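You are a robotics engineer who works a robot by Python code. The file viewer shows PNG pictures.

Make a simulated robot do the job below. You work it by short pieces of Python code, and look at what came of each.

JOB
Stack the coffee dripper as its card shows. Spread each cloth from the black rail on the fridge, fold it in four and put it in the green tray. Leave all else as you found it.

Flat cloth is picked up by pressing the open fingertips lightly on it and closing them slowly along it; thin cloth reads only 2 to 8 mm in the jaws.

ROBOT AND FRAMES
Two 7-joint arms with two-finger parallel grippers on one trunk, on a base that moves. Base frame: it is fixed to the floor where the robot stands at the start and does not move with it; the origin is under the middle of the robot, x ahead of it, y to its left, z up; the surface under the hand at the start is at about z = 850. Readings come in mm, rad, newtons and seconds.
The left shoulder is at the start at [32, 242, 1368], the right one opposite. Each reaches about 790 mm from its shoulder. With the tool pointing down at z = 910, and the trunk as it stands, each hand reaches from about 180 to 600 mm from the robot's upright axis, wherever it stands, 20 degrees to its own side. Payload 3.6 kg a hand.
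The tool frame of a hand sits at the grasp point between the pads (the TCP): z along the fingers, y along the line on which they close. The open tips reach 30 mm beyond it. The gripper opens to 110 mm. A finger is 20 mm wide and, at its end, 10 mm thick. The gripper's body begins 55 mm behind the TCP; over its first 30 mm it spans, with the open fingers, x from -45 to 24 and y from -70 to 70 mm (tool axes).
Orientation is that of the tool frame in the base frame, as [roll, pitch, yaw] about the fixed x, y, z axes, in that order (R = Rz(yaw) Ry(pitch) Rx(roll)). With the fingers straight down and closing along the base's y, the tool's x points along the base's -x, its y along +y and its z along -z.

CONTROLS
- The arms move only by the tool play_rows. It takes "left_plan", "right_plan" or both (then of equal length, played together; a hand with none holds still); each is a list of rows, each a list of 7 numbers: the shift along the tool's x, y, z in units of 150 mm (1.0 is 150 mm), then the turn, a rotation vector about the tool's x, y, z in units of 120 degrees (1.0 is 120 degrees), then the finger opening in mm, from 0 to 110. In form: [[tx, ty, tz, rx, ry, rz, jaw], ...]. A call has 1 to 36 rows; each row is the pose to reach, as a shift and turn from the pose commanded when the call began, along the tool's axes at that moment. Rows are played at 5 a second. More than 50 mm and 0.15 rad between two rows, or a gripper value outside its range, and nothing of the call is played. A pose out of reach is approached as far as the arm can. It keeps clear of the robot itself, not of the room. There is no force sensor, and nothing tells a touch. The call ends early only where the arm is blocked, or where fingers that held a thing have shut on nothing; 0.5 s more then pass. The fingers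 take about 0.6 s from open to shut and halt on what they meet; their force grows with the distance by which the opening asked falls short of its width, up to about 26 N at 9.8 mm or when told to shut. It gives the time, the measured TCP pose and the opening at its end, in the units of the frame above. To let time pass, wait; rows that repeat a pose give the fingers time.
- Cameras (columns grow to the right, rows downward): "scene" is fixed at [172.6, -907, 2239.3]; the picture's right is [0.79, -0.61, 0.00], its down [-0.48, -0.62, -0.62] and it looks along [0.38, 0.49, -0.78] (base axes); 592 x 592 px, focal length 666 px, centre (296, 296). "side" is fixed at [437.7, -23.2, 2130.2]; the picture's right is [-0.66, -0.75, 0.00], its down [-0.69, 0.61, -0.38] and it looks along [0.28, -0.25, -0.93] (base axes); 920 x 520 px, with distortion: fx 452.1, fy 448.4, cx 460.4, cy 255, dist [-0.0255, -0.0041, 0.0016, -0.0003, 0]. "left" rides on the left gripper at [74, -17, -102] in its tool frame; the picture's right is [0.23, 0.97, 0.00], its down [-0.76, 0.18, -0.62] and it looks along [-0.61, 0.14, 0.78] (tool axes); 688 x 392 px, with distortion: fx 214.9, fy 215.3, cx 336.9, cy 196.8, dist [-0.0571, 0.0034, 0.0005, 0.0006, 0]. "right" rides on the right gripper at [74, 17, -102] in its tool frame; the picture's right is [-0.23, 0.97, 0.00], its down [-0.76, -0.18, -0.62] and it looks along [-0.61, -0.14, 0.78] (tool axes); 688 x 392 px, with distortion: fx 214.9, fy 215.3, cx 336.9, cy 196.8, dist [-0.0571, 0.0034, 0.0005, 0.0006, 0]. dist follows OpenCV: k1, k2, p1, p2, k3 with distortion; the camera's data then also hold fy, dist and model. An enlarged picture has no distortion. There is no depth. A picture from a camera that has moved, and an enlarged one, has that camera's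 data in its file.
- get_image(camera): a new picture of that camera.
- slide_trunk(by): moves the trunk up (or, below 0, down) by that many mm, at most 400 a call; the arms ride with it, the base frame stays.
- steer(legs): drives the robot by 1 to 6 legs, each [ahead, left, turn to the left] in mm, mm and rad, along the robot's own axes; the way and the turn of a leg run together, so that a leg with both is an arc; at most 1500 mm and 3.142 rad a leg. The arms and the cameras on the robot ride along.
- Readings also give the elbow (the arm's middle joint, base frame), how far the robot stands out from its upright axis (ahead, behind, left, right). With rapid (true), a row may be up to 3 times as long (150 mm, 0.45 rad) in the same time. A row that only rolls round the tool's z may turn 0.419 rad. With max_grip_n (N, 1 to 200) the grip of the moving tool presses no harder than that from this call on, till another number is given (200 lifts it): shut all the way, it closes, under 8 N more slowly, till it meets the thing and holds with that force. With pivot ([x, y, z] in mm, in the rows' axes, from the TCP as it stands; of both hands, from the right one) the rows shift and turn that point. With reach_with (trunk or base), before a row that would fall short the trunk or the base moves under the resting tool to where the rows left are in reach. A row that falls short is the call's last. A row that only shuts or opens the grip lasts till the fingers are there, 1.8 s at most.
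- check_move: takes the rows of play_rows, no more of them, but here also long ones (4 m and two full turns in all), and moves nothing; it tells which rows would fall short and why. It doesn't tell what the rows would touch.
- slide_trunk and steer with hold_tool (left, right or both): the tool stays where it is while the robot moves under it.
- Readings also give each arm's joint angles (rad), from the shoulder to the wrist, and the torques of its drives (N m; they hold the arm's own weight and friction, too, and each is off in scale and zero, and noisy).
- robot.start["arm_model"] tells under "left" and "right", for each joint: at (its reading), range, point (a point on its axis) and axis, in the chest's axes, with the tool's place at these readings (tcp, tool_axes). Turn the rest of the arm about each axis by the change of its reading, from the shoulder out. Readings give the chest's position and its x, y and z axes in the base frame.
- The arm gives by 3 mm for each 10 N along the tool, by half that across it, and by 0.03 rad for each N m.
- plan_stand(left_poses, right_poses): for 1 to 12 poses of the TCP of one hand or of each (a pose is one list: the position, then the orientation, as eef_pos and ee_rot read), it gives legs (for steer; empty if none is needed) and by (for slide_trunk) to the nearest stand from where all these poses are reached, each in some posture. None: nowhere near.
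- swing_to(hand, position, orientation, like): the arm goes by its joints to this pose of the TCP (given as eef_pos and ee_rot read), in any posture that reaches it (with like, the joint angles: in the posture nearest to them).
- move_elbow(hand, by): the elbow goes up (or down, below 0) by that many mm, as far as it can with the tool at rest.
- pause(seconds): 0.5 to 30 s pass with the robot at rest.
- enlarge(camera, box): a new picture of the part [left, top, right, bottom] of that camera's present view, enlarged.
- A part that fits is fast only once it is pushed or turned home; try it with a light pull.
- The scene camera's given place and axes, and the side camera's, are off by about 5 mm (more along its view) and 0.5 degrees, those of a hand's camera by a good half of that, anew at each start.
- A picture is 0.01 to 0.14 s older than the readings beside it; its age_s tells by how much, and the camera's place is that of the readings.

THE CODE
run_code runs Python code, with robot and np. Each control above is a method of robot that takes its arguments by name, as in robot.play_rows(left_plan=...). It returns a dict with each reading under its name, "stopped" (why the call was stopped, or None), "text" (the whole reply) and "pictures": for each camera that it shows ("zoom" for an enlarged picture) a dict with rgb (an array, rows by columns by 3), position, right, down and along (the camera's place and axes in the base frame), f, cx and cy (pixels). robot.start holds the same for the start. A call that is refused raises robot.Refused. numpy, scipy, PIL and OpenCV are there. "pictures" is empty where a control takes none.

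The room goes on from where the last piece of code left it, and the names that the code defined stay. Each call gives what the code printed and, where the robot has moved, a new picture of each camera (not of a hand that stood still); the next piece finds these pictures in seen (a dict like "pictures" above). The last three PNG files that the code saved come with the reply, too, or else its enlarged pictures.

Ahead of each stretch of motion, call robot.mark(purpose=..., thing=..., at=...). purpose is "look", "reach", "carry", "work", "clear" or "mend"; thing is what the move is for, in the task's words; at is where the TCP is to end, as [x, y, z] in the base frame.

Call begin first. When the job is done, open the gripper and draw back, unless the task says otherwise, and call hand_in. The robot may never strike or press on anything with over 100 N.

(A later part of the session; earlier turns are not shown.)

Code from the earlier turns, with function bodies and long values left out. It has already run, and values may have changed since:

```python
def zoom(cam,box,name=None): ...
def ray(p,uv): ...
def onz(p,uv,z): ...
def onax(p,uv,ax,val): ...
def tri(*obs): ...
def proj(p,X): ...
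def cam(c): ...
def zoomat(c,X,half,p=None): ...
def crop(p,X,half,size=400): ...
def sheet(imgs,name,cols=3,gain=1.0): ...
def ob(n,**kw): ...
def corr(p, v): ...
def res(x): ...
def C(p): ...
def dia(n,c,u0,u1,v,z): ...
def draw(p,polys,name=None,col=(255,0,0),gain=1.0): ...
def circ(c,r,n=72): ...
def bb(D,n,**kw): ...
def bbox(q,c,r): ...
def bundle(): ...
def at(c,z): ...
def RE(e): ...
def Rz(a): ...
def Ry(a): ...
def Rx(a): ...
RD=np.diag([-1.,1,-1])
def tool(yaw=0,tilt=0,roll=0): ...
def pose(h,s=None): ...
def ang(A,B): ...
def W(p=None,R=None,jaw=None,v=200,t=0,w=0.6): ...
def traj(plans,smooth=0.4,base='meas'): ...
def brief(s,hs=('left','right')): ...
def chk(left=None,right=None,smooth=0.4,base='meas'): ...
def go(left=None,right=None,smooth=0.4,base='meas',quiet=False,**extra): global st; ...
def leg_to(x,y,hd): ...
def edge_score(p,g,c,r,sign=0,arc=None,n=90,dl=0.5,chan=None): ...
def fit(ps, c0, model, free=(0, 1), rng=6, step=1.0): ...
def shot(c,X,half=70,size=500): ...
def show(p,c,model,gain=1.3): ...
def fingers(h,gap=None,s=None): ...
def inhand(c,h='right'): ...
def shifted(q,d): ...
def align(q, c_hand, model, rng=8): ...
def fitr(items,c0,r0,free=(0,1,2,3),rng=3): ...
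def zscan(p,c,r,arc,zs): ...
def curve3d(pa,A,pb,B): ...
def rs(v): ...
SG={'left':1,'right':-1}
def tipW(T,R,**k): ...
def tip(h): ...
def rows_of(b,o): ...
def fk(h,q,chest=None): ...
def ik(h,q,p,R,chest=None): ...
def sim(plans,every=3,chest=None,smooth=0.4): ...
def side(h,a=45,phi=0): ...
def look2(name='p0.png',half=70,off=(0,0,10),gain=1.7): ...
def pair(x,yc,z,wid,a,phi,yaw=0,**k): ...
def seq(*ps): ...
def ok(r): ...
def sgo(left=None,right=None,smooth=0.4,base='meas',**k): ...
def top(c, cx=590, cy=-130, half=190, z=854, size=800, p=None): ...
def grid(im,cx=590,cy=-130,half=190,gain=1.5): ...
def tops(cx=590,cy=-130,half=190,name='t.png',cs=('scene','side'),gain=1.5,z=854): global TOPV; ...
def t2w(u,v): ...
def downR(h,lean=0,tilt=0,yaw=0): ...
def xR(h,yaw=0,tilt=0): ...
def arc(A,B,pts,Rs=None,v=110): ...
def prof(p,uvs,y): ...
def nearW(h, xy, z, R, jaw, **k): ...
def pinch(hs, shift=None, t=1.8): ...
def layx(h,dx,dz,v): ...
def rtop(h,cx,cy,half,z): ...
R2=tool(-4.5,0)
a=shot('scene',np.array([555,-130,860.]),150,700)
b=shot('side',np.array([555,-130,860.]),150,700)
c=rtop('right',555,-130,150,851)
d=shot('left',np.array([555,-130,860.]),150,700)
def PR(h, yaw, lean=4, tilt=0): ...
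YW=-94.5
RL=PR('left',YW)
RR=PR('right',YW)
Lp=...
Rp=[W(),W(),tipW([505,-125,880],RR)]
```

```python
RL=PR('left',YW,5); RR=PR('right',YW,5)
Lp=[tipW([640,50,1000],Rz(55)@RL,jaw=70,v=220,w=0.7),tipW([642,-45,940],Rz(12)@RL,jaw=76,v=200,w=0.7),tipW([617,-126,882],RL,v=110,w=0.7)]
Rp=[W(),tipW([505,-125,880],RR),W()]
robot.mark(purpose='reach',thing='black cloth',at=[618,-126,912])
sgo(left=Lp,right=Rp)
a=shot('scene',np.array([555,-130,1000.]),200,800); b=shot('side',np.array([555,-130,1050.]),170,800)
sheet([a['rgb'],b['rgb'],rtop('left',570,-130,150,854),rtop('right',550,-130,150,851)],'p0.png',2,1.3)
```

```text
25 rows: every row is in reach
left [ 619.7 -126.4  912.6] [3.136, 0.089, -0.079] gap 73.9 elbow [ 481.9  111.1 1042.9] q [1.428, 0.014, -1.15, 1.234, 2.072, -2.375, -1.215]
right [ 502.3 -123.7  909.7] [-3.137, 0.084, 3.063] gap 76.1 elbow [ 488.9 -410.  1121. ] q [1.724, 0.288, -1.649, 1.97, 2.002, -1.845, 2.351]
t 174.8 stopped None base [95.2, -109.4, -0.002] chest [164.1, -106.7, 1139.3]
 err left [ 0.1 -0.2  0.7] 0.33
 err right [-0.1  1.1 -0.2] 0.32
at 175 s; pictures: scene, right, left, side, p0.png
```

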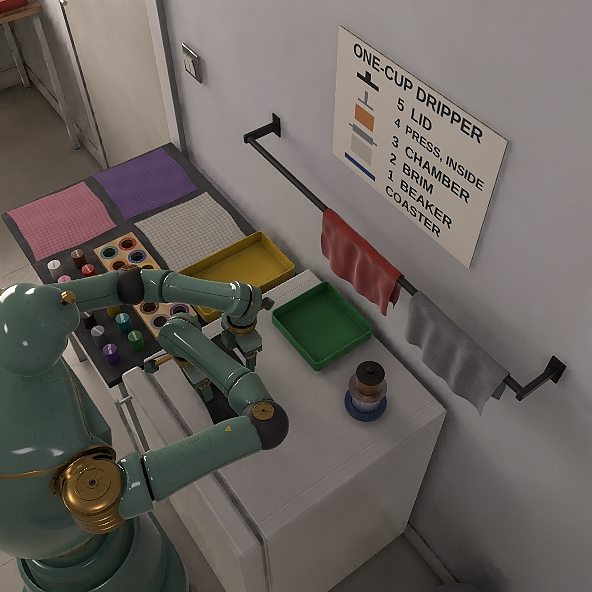

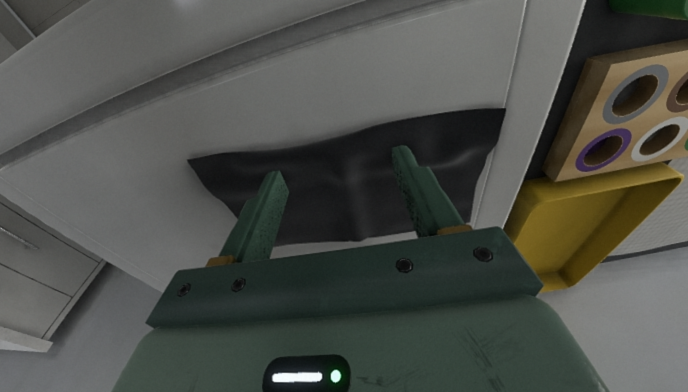

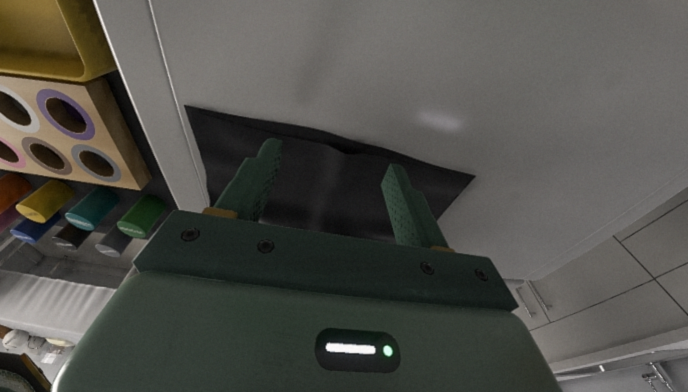

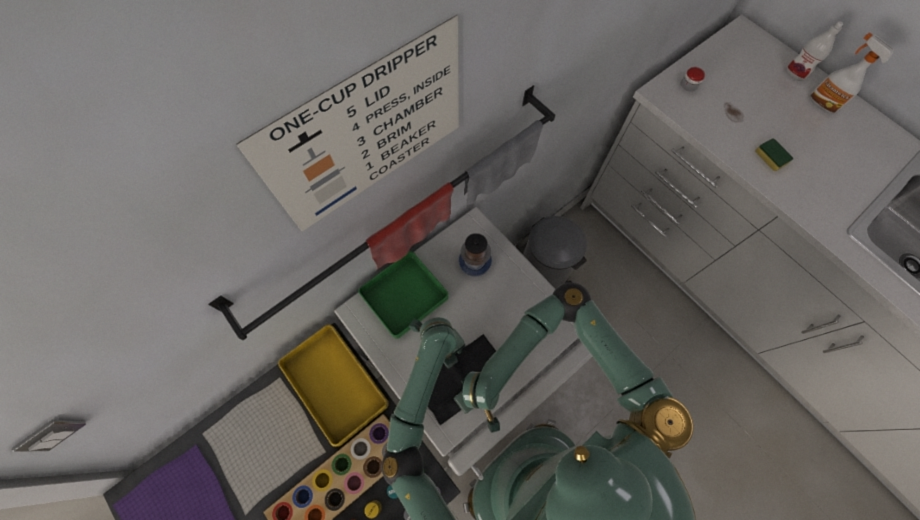

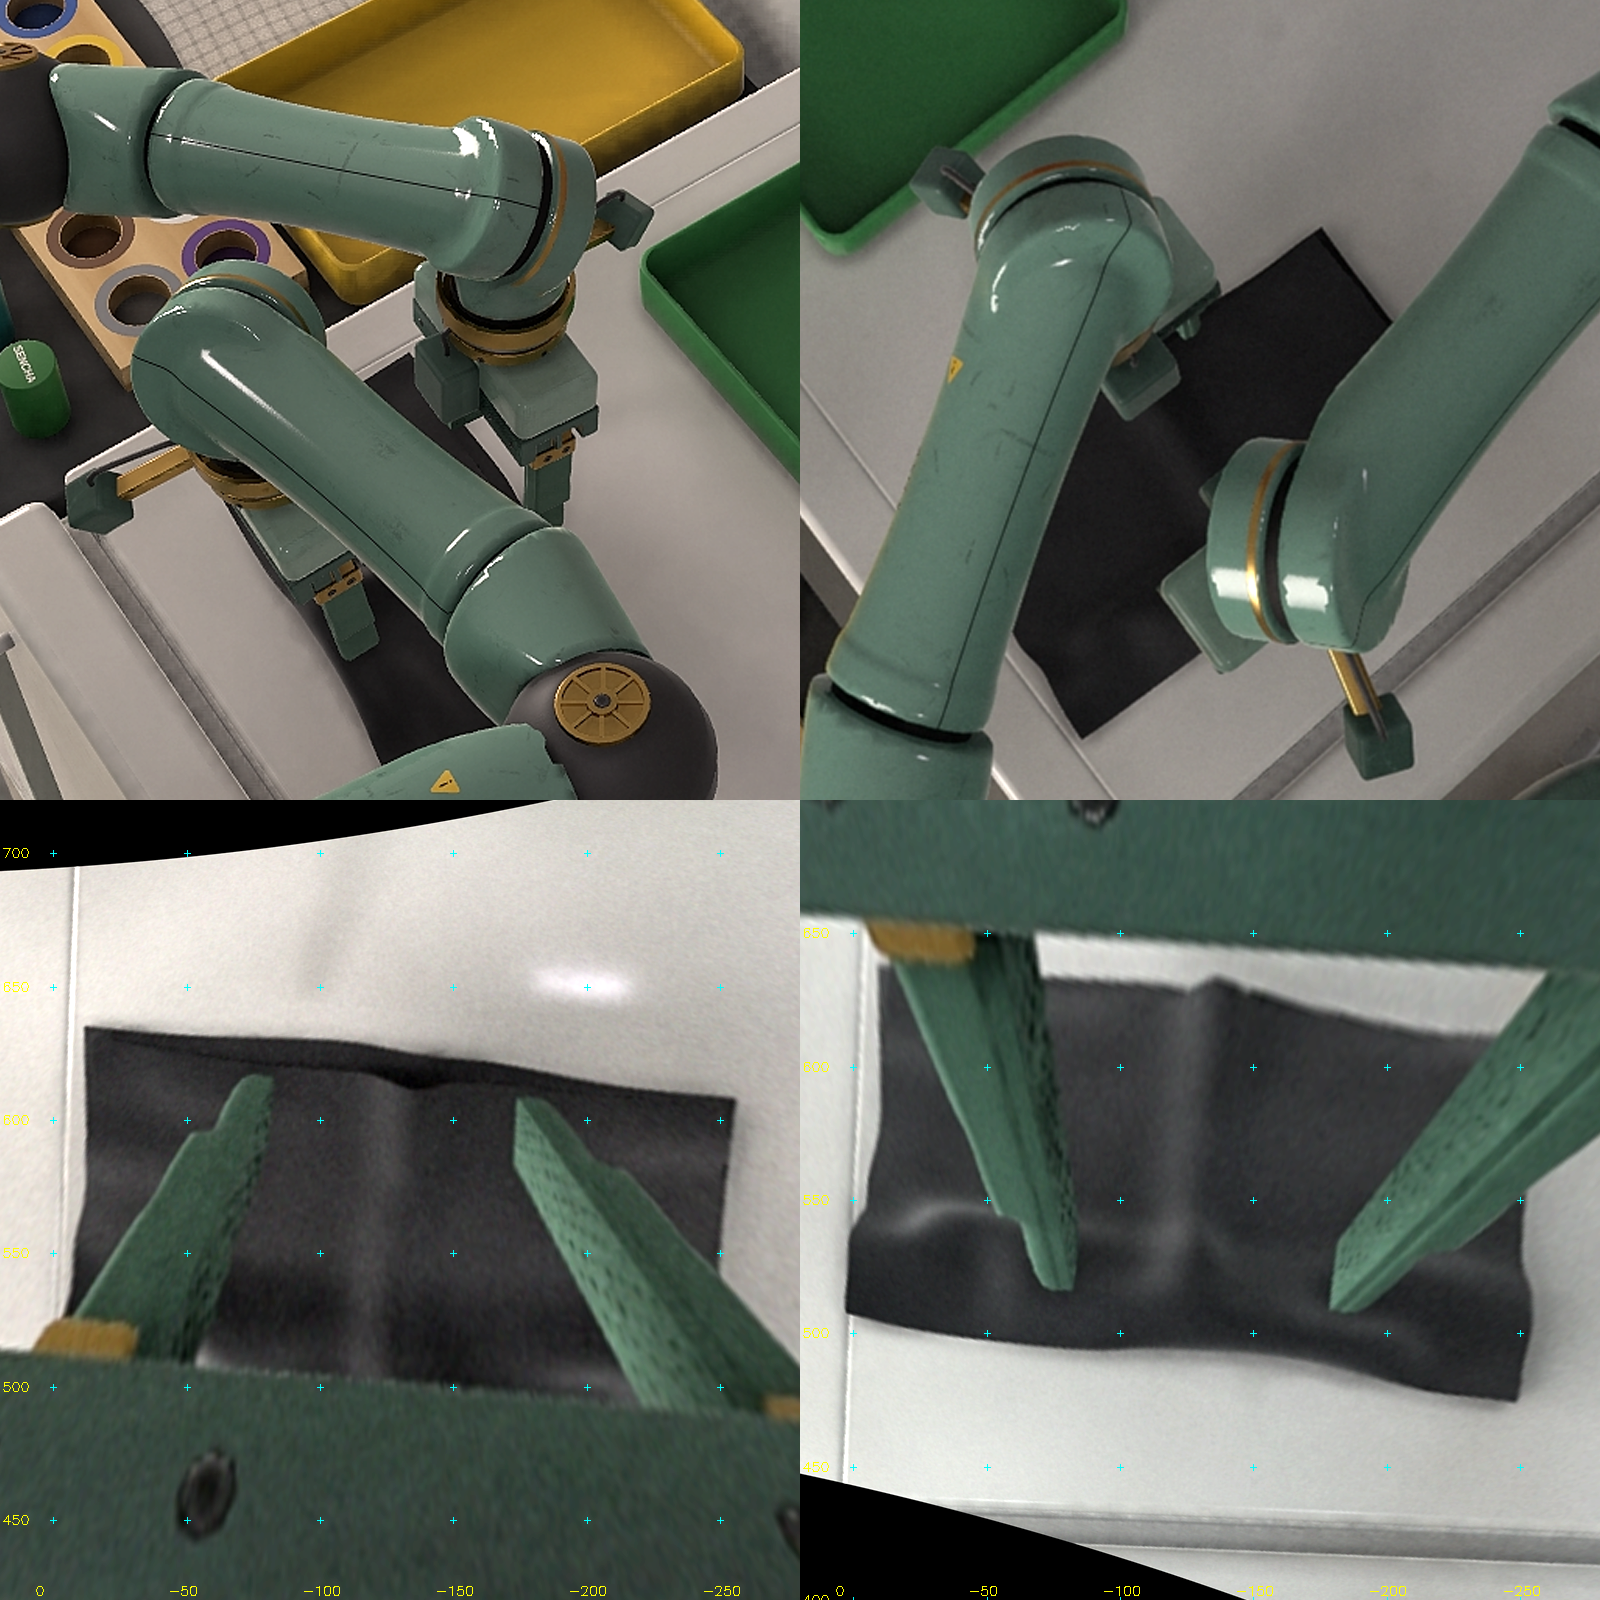

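```python
RL=PR('left',YW,3); RR=PR('right',YW,3)
TL=np.array([608.5,-133,852.0]); TR=np.array([505,-124.5,848.4])
robot.mark(purpose='reach',thing='black cloth',at=[610,-133,882])
go(left=[tipW(TL+[0,0,9],RL,jaw=78,v=80),tipW(TL,RL,v=30)],right=[tipW(TR+[0,0,9],RR,v=80),tipW(TR,RR,v=30)],smooth=0.2)
print(tip('left'),tip('right'))
look2(half=70,off=(0,0,5),gain=2.2)
```

```text
left [ 610.4 -133.6  884.7] [3.14, 0.051, -0.077] gap 76.8 elbow [ 474.   110.2 1021. ] q [1.351, 0.01, -1.157, 1.279, 1.939, -2.313, -1.237]
right [ 503.2 -124.4  880.9] [3.14, 0.051, 3.065] gap 76.1 elbow [ 487.1 -412.1 1097.9] q [1.649, 0.293, -1.665, 1.934, 1.937, -1.81, 2.295]
t 176.1 stopped None base [95.3, -109.4, -0.002] chest [163.2, -106.8, 1139.7]
 err left [ 0.3 -0.5  2.7] 0.15
 err right [-0.2 -0.   2.5] 0.17
[ 608.9 -133.5  854.7] [ 504.7 -124.5  850.9]
at 176 s; pictures: scene, right, left, side, p0.png
```

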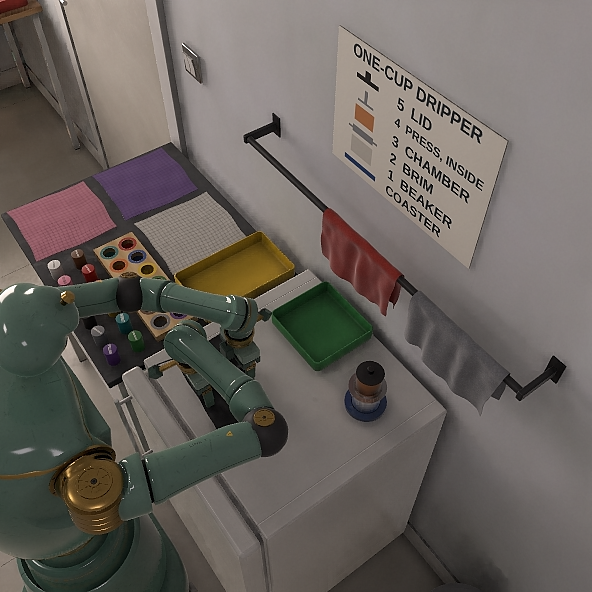

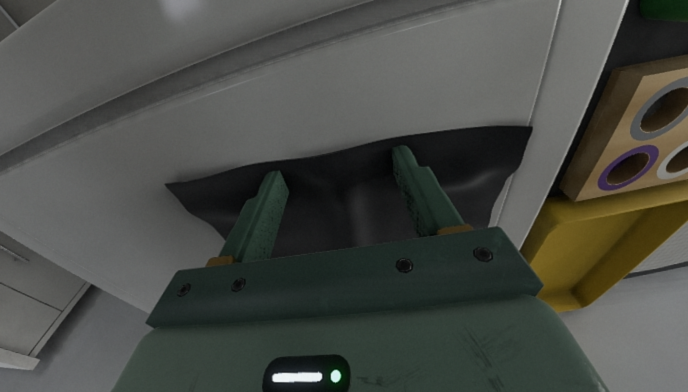

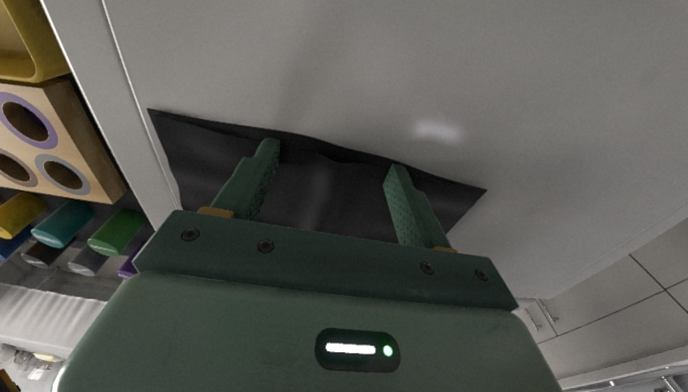

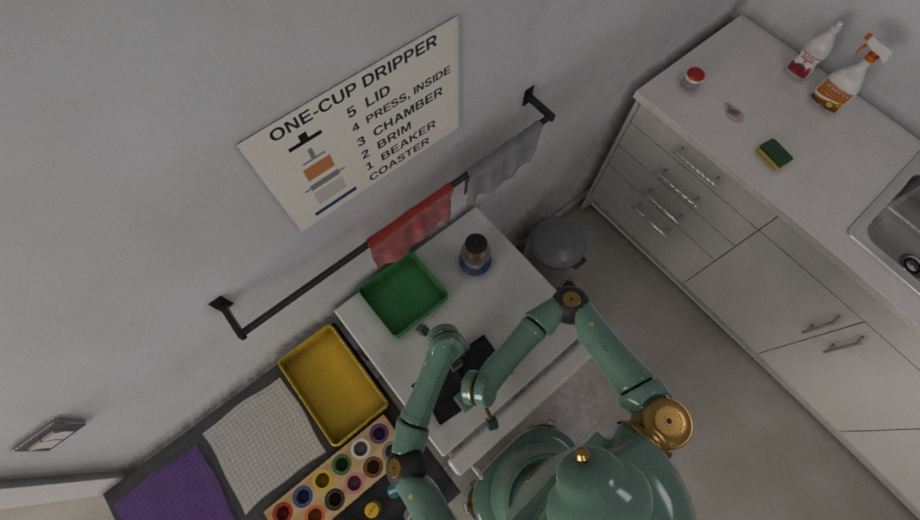

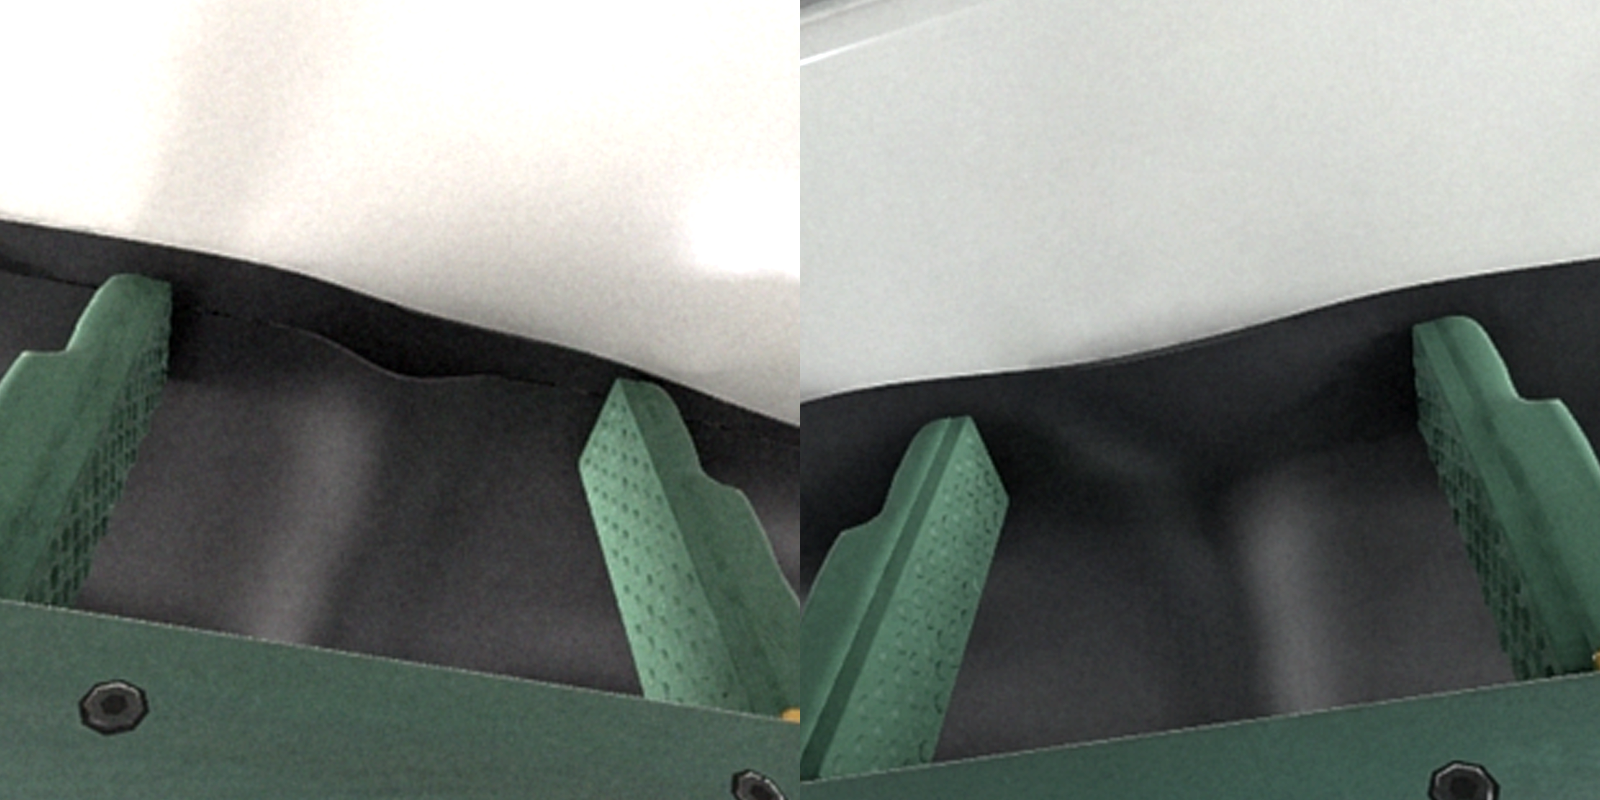

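```python
robot.mark(purpose='work',thing='black cloth',at=[612,-133,882])
pinch(['left','right'],{'left':np.array([1.5,0,0.3]),'right':np.array([1.5,0,0.3])},t=2.4)
look2(half=90,off=(0,0,10),gain=2.2)
a=shot('scene',np.array([555,-130,870.]),130,800); b=shot('side',np.array([555,-130,870.]),130,800)
sheet([a['rgb'],b['rgb']],'p1.png',2,1.8)
```

```text
left [ 611.4 -133.9  884.8] [-3.14, 0.049, -0.079] gap 3.8 elbow [ 475.1  108.9 1021.6] q [1.356, 0.007, -1.161, 1.274, 1.939, -2.313, -1.239]
right [ 504.6 -124.5  880.9] [3.136, 0.057, 3.064] gap 3.4 elbow [ 487.  -413.  1097.9] q [1.651, 0.295, -1.667, 1.934, 1.93, -1.805, 2.293]
t 186.1 stopped None base [95.2, -109.4, -0.002] chest [163.3, -106.9, 1139.5]
 err left [-0.2 -0.8  2.5] 0.22
 err right [-0.3 -0.1  2.2] 0.42
at 186 s; pictures: scene, right, left, side, p0.png, p1.png
```

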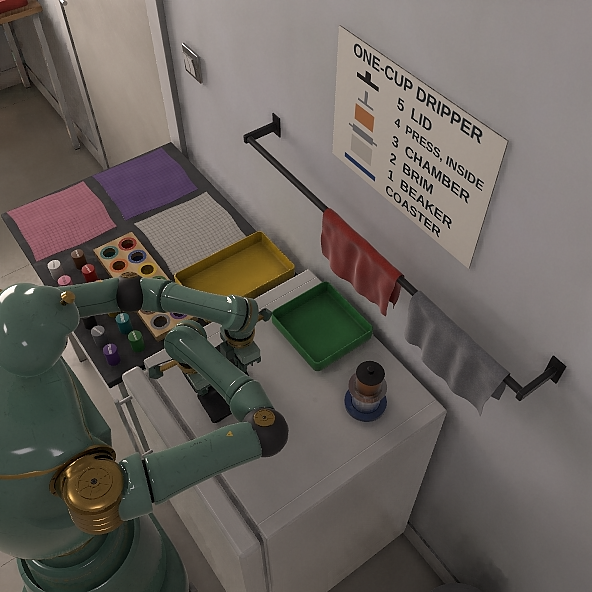

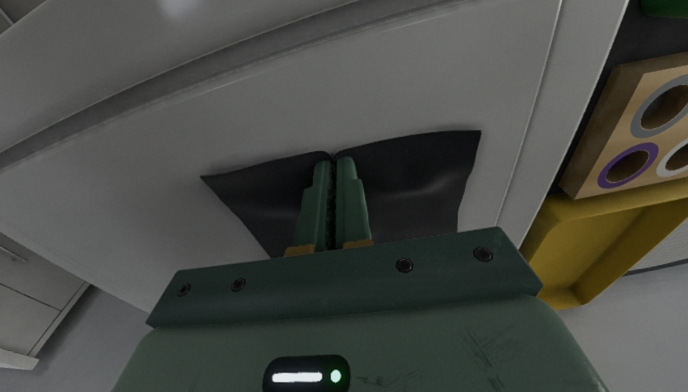

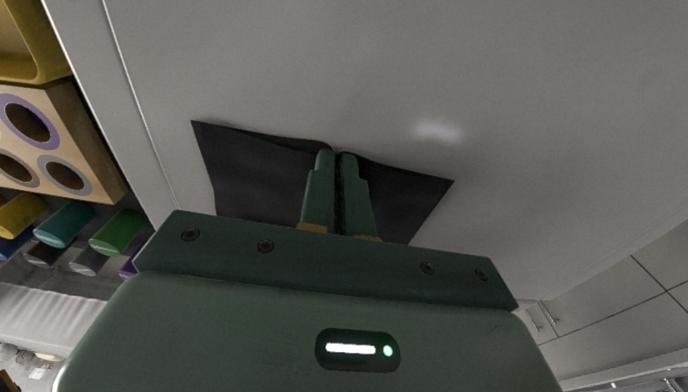

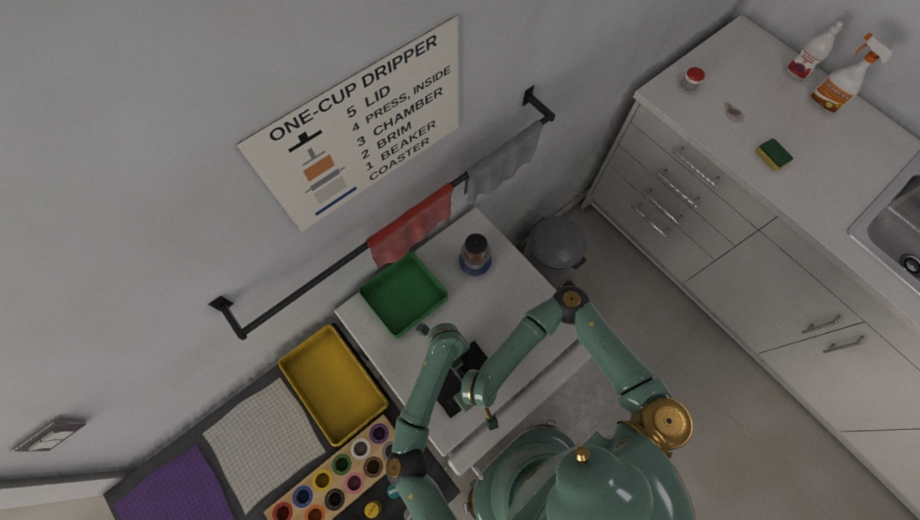

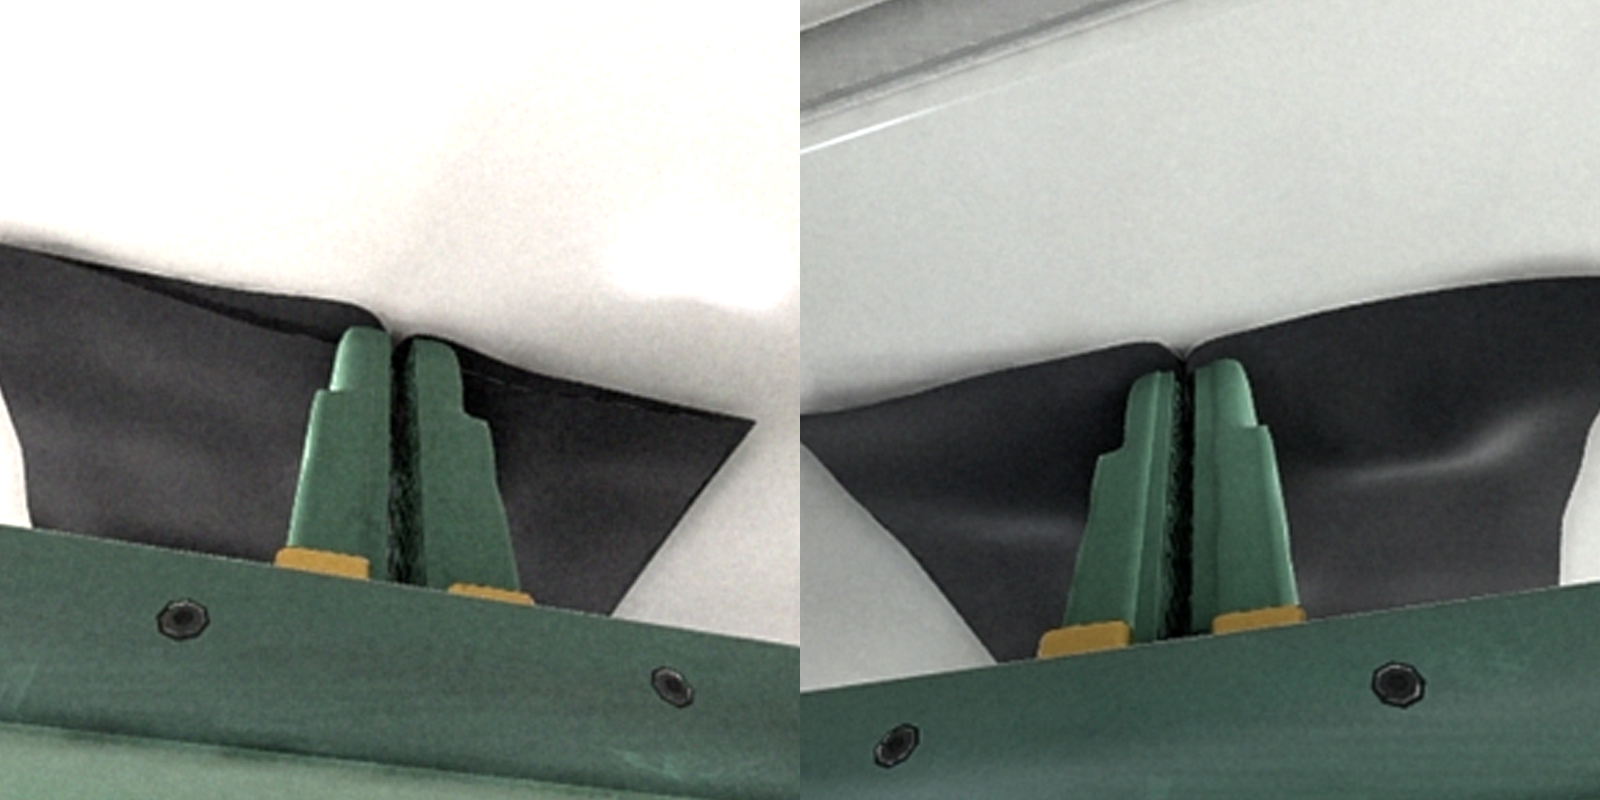

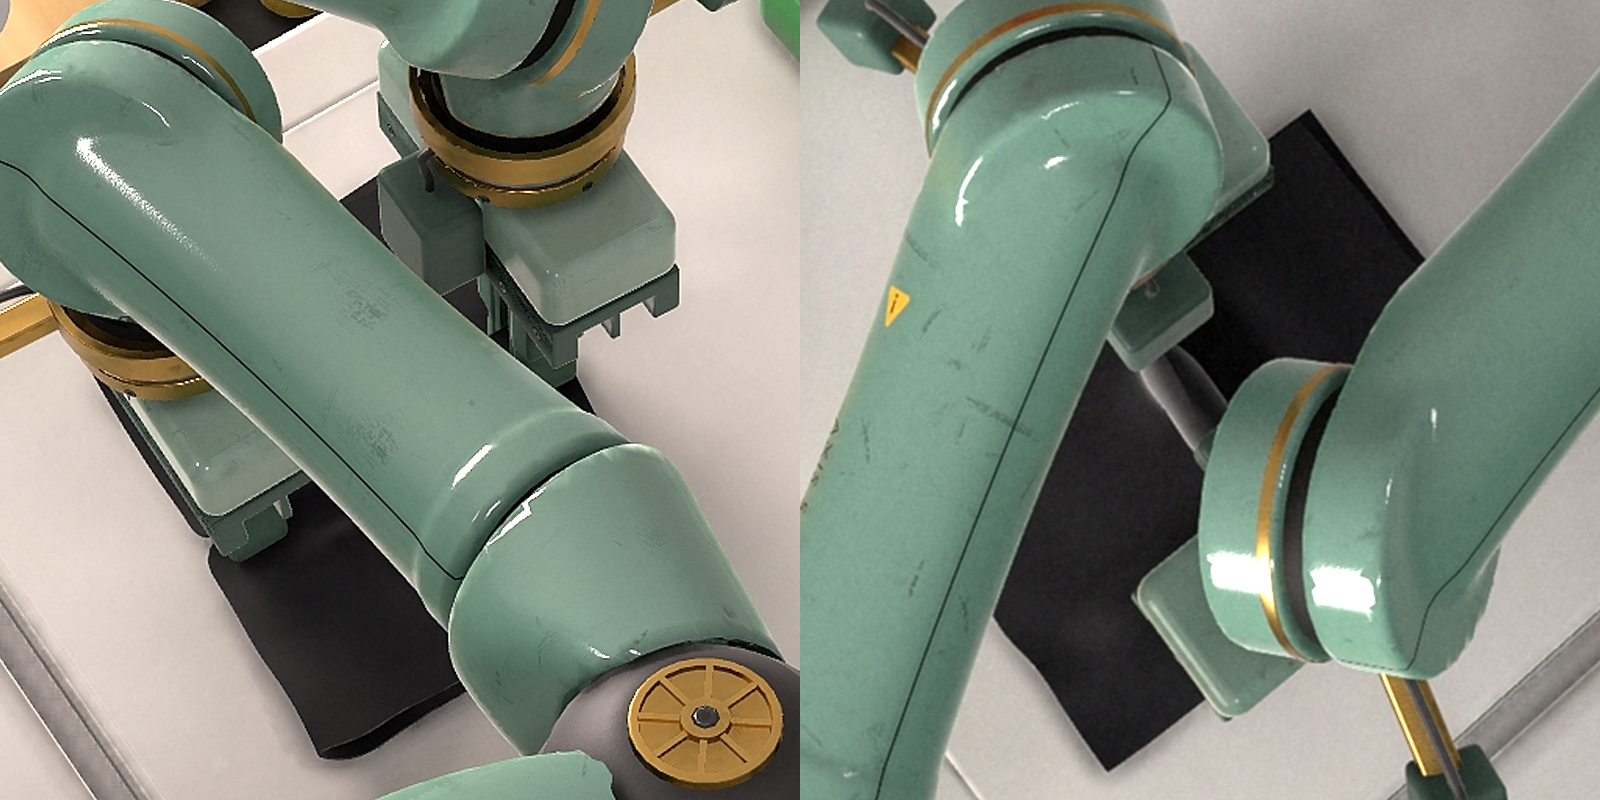

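```python
def pp(c,yaw,tilt=0,lean=5,w=104,dz=1.9,**k):
    return {h:tipW(np.array(c,float)+Rz(yaw)@np.array([0,SG[h]*w/2,0])+[0,0,SG[h]*dz],PR(h,yaw,lean,tilt),**k) for h in SG}
c0=(tip('left')+tip('right'))/2; d=tip('left')-tip('right'); print(c0,np.linalg.norm(d[:2]),np.degrees(np.arctan2(d[1],d[0]))-90)
P=seq(pp([c0[0],c0[1],900],-95,0,4,v=100),pp([c0[0]+3,c0[1],950],-92,0,5,v=130),pp([575,-135,985],-75,3,6,v=150),pp([610,-145,995],-50,10,6,v=150),pp([660,-155,995],-25,22,6,v=150),pp([720,-162,992],-5,36,6,v=150))
sim(P,every=4)
r=chk(**P)
```

```text
[ 558.1 -129.1  852.9] 104.03595988454683 -95.11271764407837
l 0 [ 611. -134.  890.] q 1.37 0.01 -1.16 1.27 1.96 -2.32 -1.23 el [ 475.  109. 1026.] wr [ 621. -135. 1080.] 
l 4 [ 615. -131.  969.] q 1.57 0.02 -1.19 1.25 2.26 -2.42 -1.08 el [ 492.  112. 1086.] wr [ 631. -132. 1158.] 
l 8 [ 633. -116. 1019.] q 1.68 0.10 -1.19 1.25 2.32 -2.31 -0.80 el [ 496.  137. 1121.] wr [ 645.  -96. 1207.] 
l 12 [ 654. -104. 1026.] q 1.65 0.20 -1.15 1.37 2.11 -2.09 -0.52 el [ 494.  169. 1113.] wr [ 638.  -62. 1210.] 
l 16 [ 680. -101. 1023.] q 1.61 0.26 -1.16 1.53 1.75 -1.89 -0.19 el [ 490.  188. 1099.] wr [ 613.  -56. 1195.] 
l 20 [ 707. -106. 1018.] q 1.58 0.23 -1.22 1.56 1.43 -1.82 0.09 el [ 490.  180. 1090.] wr [ 598.  -76. 1171.] 
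r 0 [ 505. -124.  886.] q 1.66 0.30 -1.66 1.94 1.94 -1.81 2.30 el [ 486. -413. 1102.] wr [ 493. -125. 1076.] 
r 4 [ 506. -127.  965.] q 1.85 0.31 -1.60 1.97 2.17 -1.88 2.30 el [ 487. -416. 1161.] wr [ 491. -126. 1154.] 
r 8 [ 531. -154. 1015.] q 1.90 0.37 -1.50 1.94 2.30 -2.06 1.90 el [ 480. -435. 1179.] wr [ 506. -147. 1203.] 
r 12 [ 578. -182. 1022.] q 1.82 0.41 -1.40 1.88 2.22 -2.23 1.42 el [ 478. -448. 1156.] wr [ 534. -168. 1206.] 
r 16 [ 640. -203. 1019.] q 1.61 0.43 -1.21 1.83 1.89 -2.30 0.85 el [ 474. -456. 1101.] wr [ 559. -194. 1191.] 
r 20 [ 698. -215. 1014.] q 1.41 0.43 -1.00 1.78 1.45 -2.07 0.21 el [ 461. -458. 1048.] wr [ 585. -225. 1167.] 
21 rows: every row is in reach
at 186 s; pictures: scene, side
```

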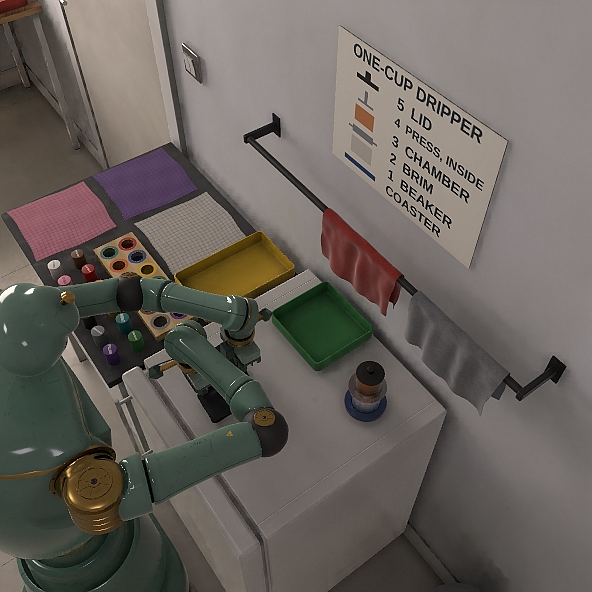

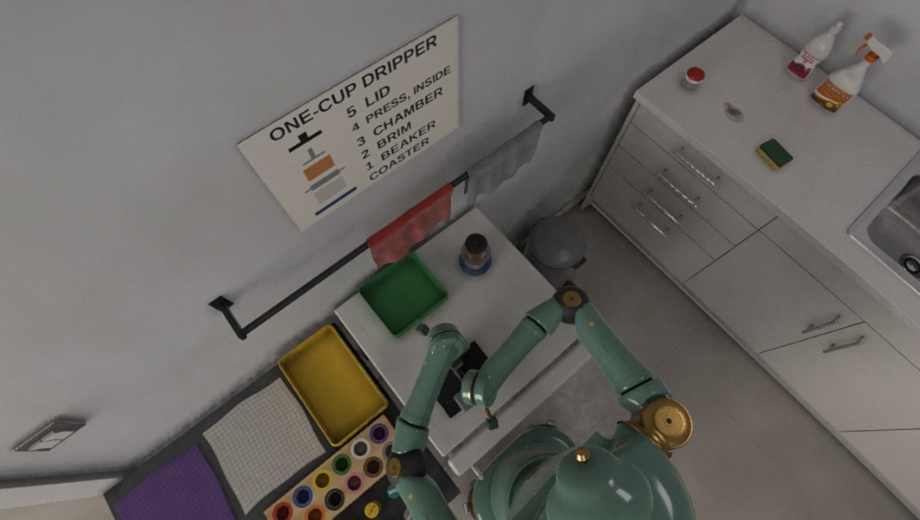

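```python
robot.mark(purpose='work',thing='black cloth',at=[615,-133,985])
P=seq(pp([c0[0],c0[1],900],-95,0,4,v=100),pp([c0[0]+3,c0[1],953],-92,0,5,v=120))
go(**P)
look2(half=90,off=(0,0,-20),gain=2.2)
a=shot('scene',np.array([555,-130,900.]),130,800); b=shot('side',np.array([555,-130,900.]),130,800)
sheet([a['rgb'],b['rgb']],'p1.png',2,1.8)
```

```text
left [ 616.7 -130.7  981.4] [-3.14, 0.089, -0.033] gap 3.8 elbow [ 495.   111.9 1100. ] q [1.621, 0.019, -1.216, 1.234, 2.316, -2.417, -1.072]
right [ 507.3 -127.4  979.3] [-3.136, 0.081, 3.103] gap 3.4 elbow [ 486.1 -415.  1172.9] q [1.892, 0.304, -1.585, 1.965, 2.218, -1.897, 2.304]
t 188.0 stopped None base [95.2, -109.4, -0.002] chest [164.6, -106.7, 1138.3]
 err left [ 1.   0.3 -3.4] 0.17
 err right [ 0.8 -0.2 -1.7] 0.54
at 189 s; pictures: scene, right, left, side, p0.png, p1.png
```

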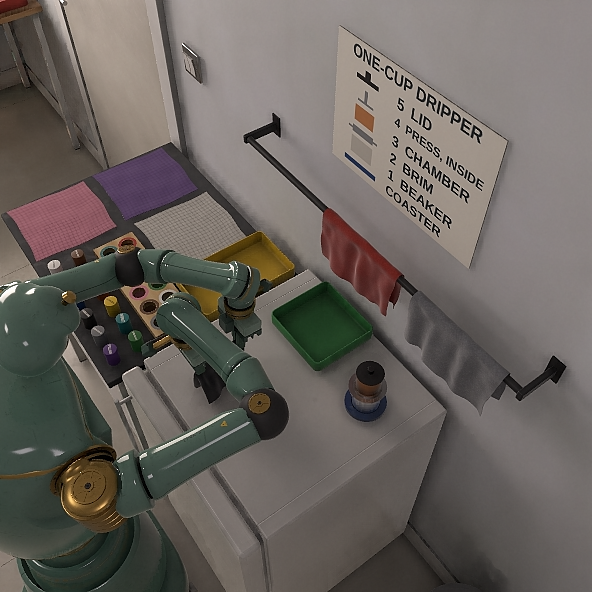

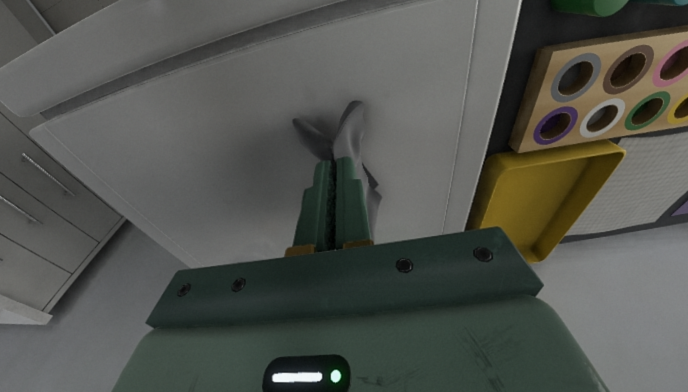

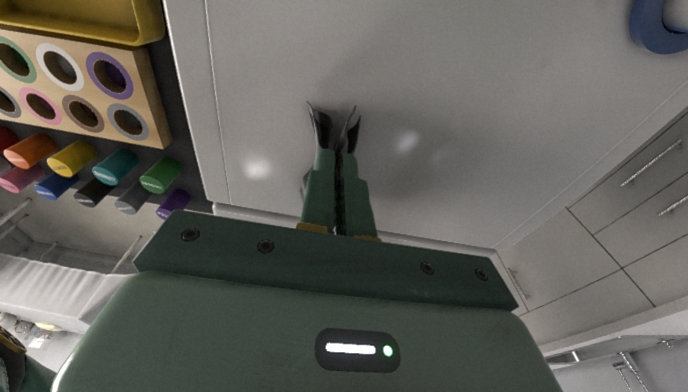

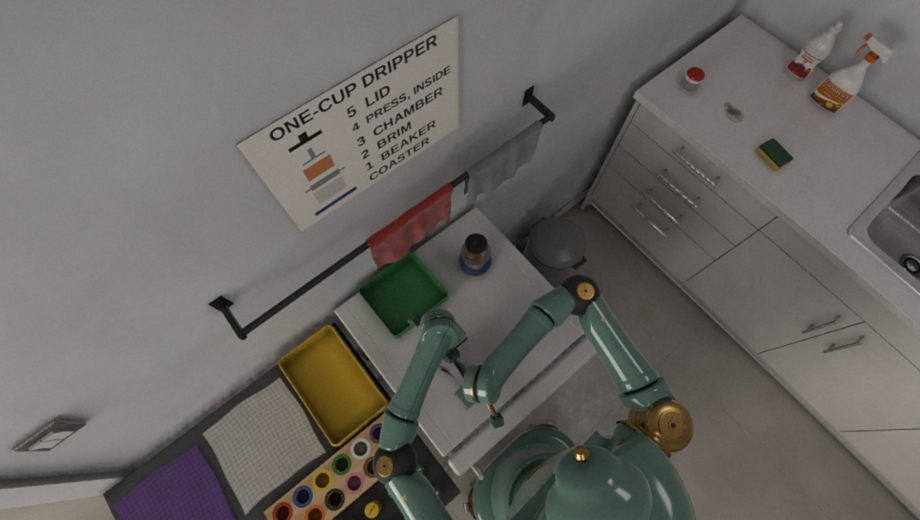

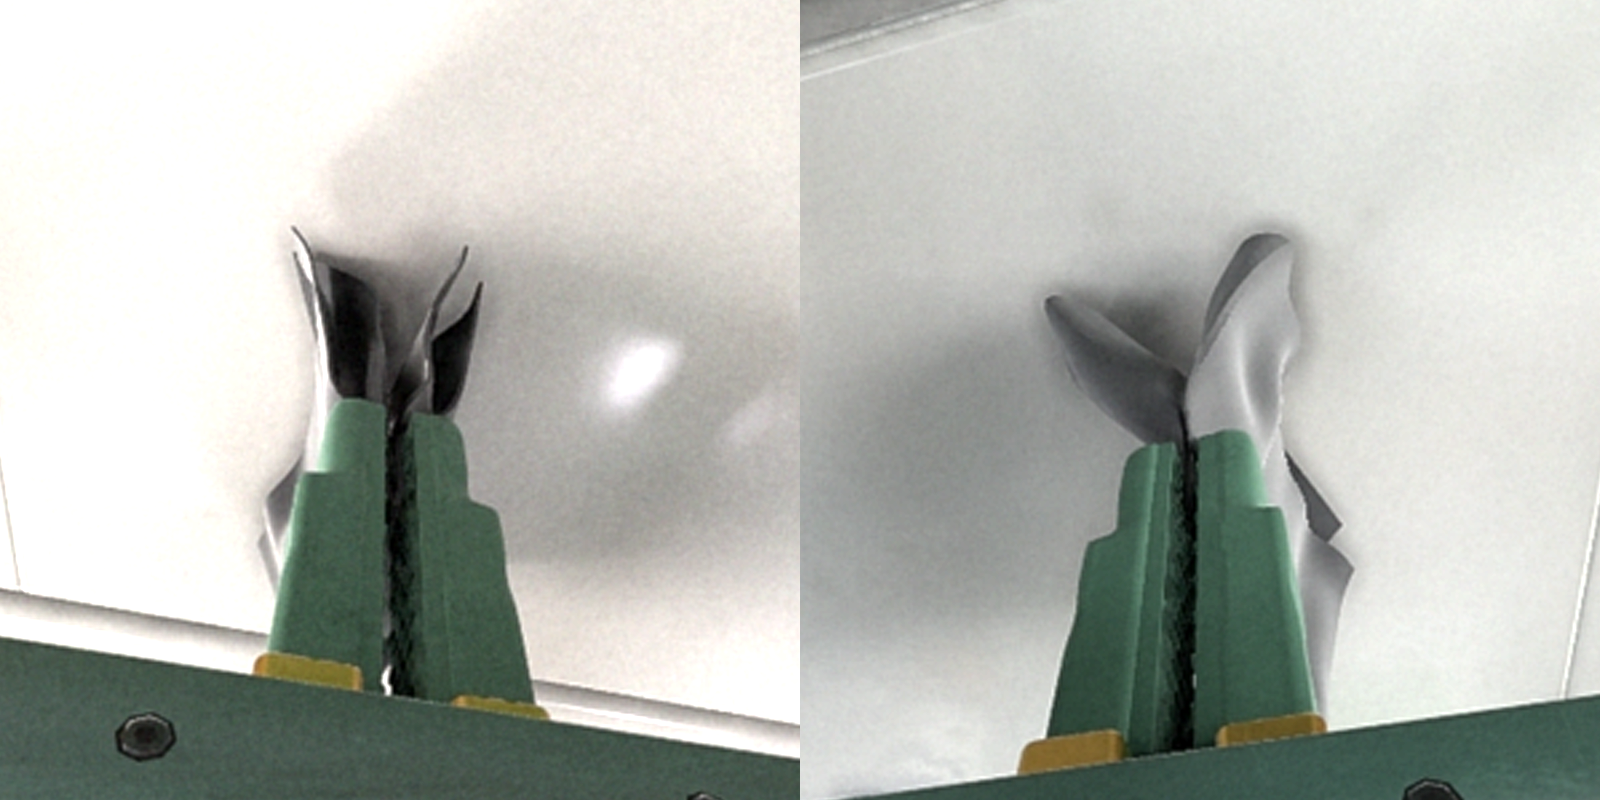

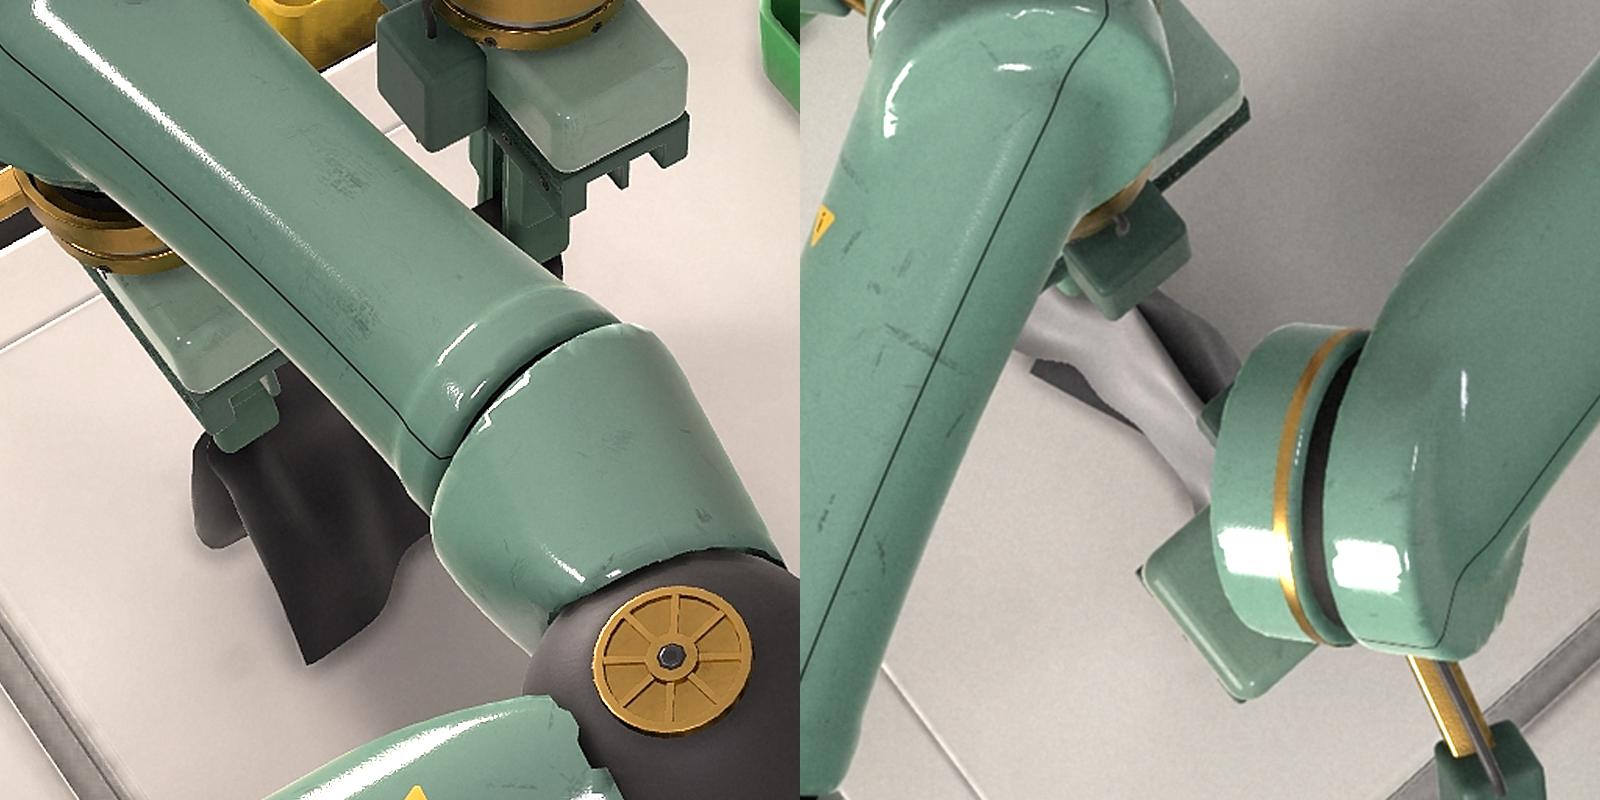

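```python
P=seq(pp([575,-135,985],-75,3,6,v=150),pp([610,-145,995],-50,10,6,v=150),pp([665,-155,997],-25,22,6,v=150),pp([735,-162,995],-5,38,6,v=160),pp([800,-164,985],-1.5,50,6,v=160),pp([865,-164,962],-1.5,54,6,v=110))
sim(P,every=6)
robot.mark(purpose='carry',thing='black cloth',at=[841,-164,980])
sgo(**P)
look2(half=110,off=(10,0,-30),gain=2.0)
a=shot('scene',np.array([850,-160,910.]),140,800); b=shot('side',np.array([850,-160,910.]),140,800)
sheet([a['rgb'],b['rgb']],'p1.png',2,1.8)
```

```text
l 0 [ 618. -130.  985.] q 1.63 0.02 -1.22 1.23 2.32 -2.41 -1.05 el [ 495.  114. 1102.] wr [ 635. -129. 1174.] 
l 6 [ 646. -108. 1025.] q 1.68 0.17 -1.18 1.32 2.22 -2.16 -0.64 el [ 496.  159. 1120.] wr [ 644.  -73. 1211.] 
l 12 [ 692. -102. 1025.] q 1.62 0.26 -1.18 1.51 1.70 -1.85 -0.18 el [ 491.  187. 1101.] wr [ 616.  -57. 1193.] 
l 18 [ 803. -108.  997.] q 1.54 0.14 -1.28 1.25 0.95 -1.40 -0.11 el [ 491.  150. 1073.] wr [ 655.  -85. 1114.] 
l 21 [ 842. -108.  981.] q 1.55 0.06 -1.30 1.02 0.86 -1.19 -0.23 el [ 492.  126. 1074.] wr [ 690.  -84. 1093.] 
r 0 [ 509. -129.  983.] q 1.89 0.31 -1.58 1.96 2.23 -1.91 2.27 el [ 486. -417. 1174.] wr [ 493. -127. 1172.] 
r 6 [ 558. -172. 1021.] q 1.86 0.40 -1.44 1.90 2.28 -2.17 1.61 el [ 480. -444. 1167.] wr [ 524. -160. 1207.] 
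r 12 [ 657. -205. 1021.] q 1.57 0.42 -1.16 1.81 1.81 -2.29 0.74 el [ 475. -453. 1089.] wr [ 569. -198. 1189.] 
r 18 [ 800. -219.  993.] q 1.34 0.36 -1.00 1.48 0.91 -1.50 -0.26 el [ 463. -437. 1026.] wr [ 652. -234. 1111.] 
r 21 [ 839. -218.  978.] q 1.37 0.30 -1.02 1.27 0.81 -1.29 -0.37 el [ 470. -417. 1030.] wr [ 686. -234. 1089.] 
22 rows: every row is in reach
left [ 842.3 -109.3  982. ] [2.203, 0.062, 1.461] gap 3.6 elbow [ 490.8  123.8 1072.1] q [1.536, 0.056, -1.272, 1.012, 0.85, -1.199, -0.248]
right [ 839.9 -218.4  977.4] [-2.195, 0.067, -1.513] gap 3.4 elbow [ 470.  -417.9 1031.1] q [1.368, 0.302, -1.031, 1.271, 0.806, -1.285, -0.361]
t 194.7 stopped None base [95.2, -109.4, -0.002] chest [164.6, -106.9, 1138.7]
 err left [-0.  -1.   0.6] 0.38
 err right [ 0.5  0.1 -0.2] 0.33
at 195 s; pictures: scene, right, left, side, p0.png, p1.png
```

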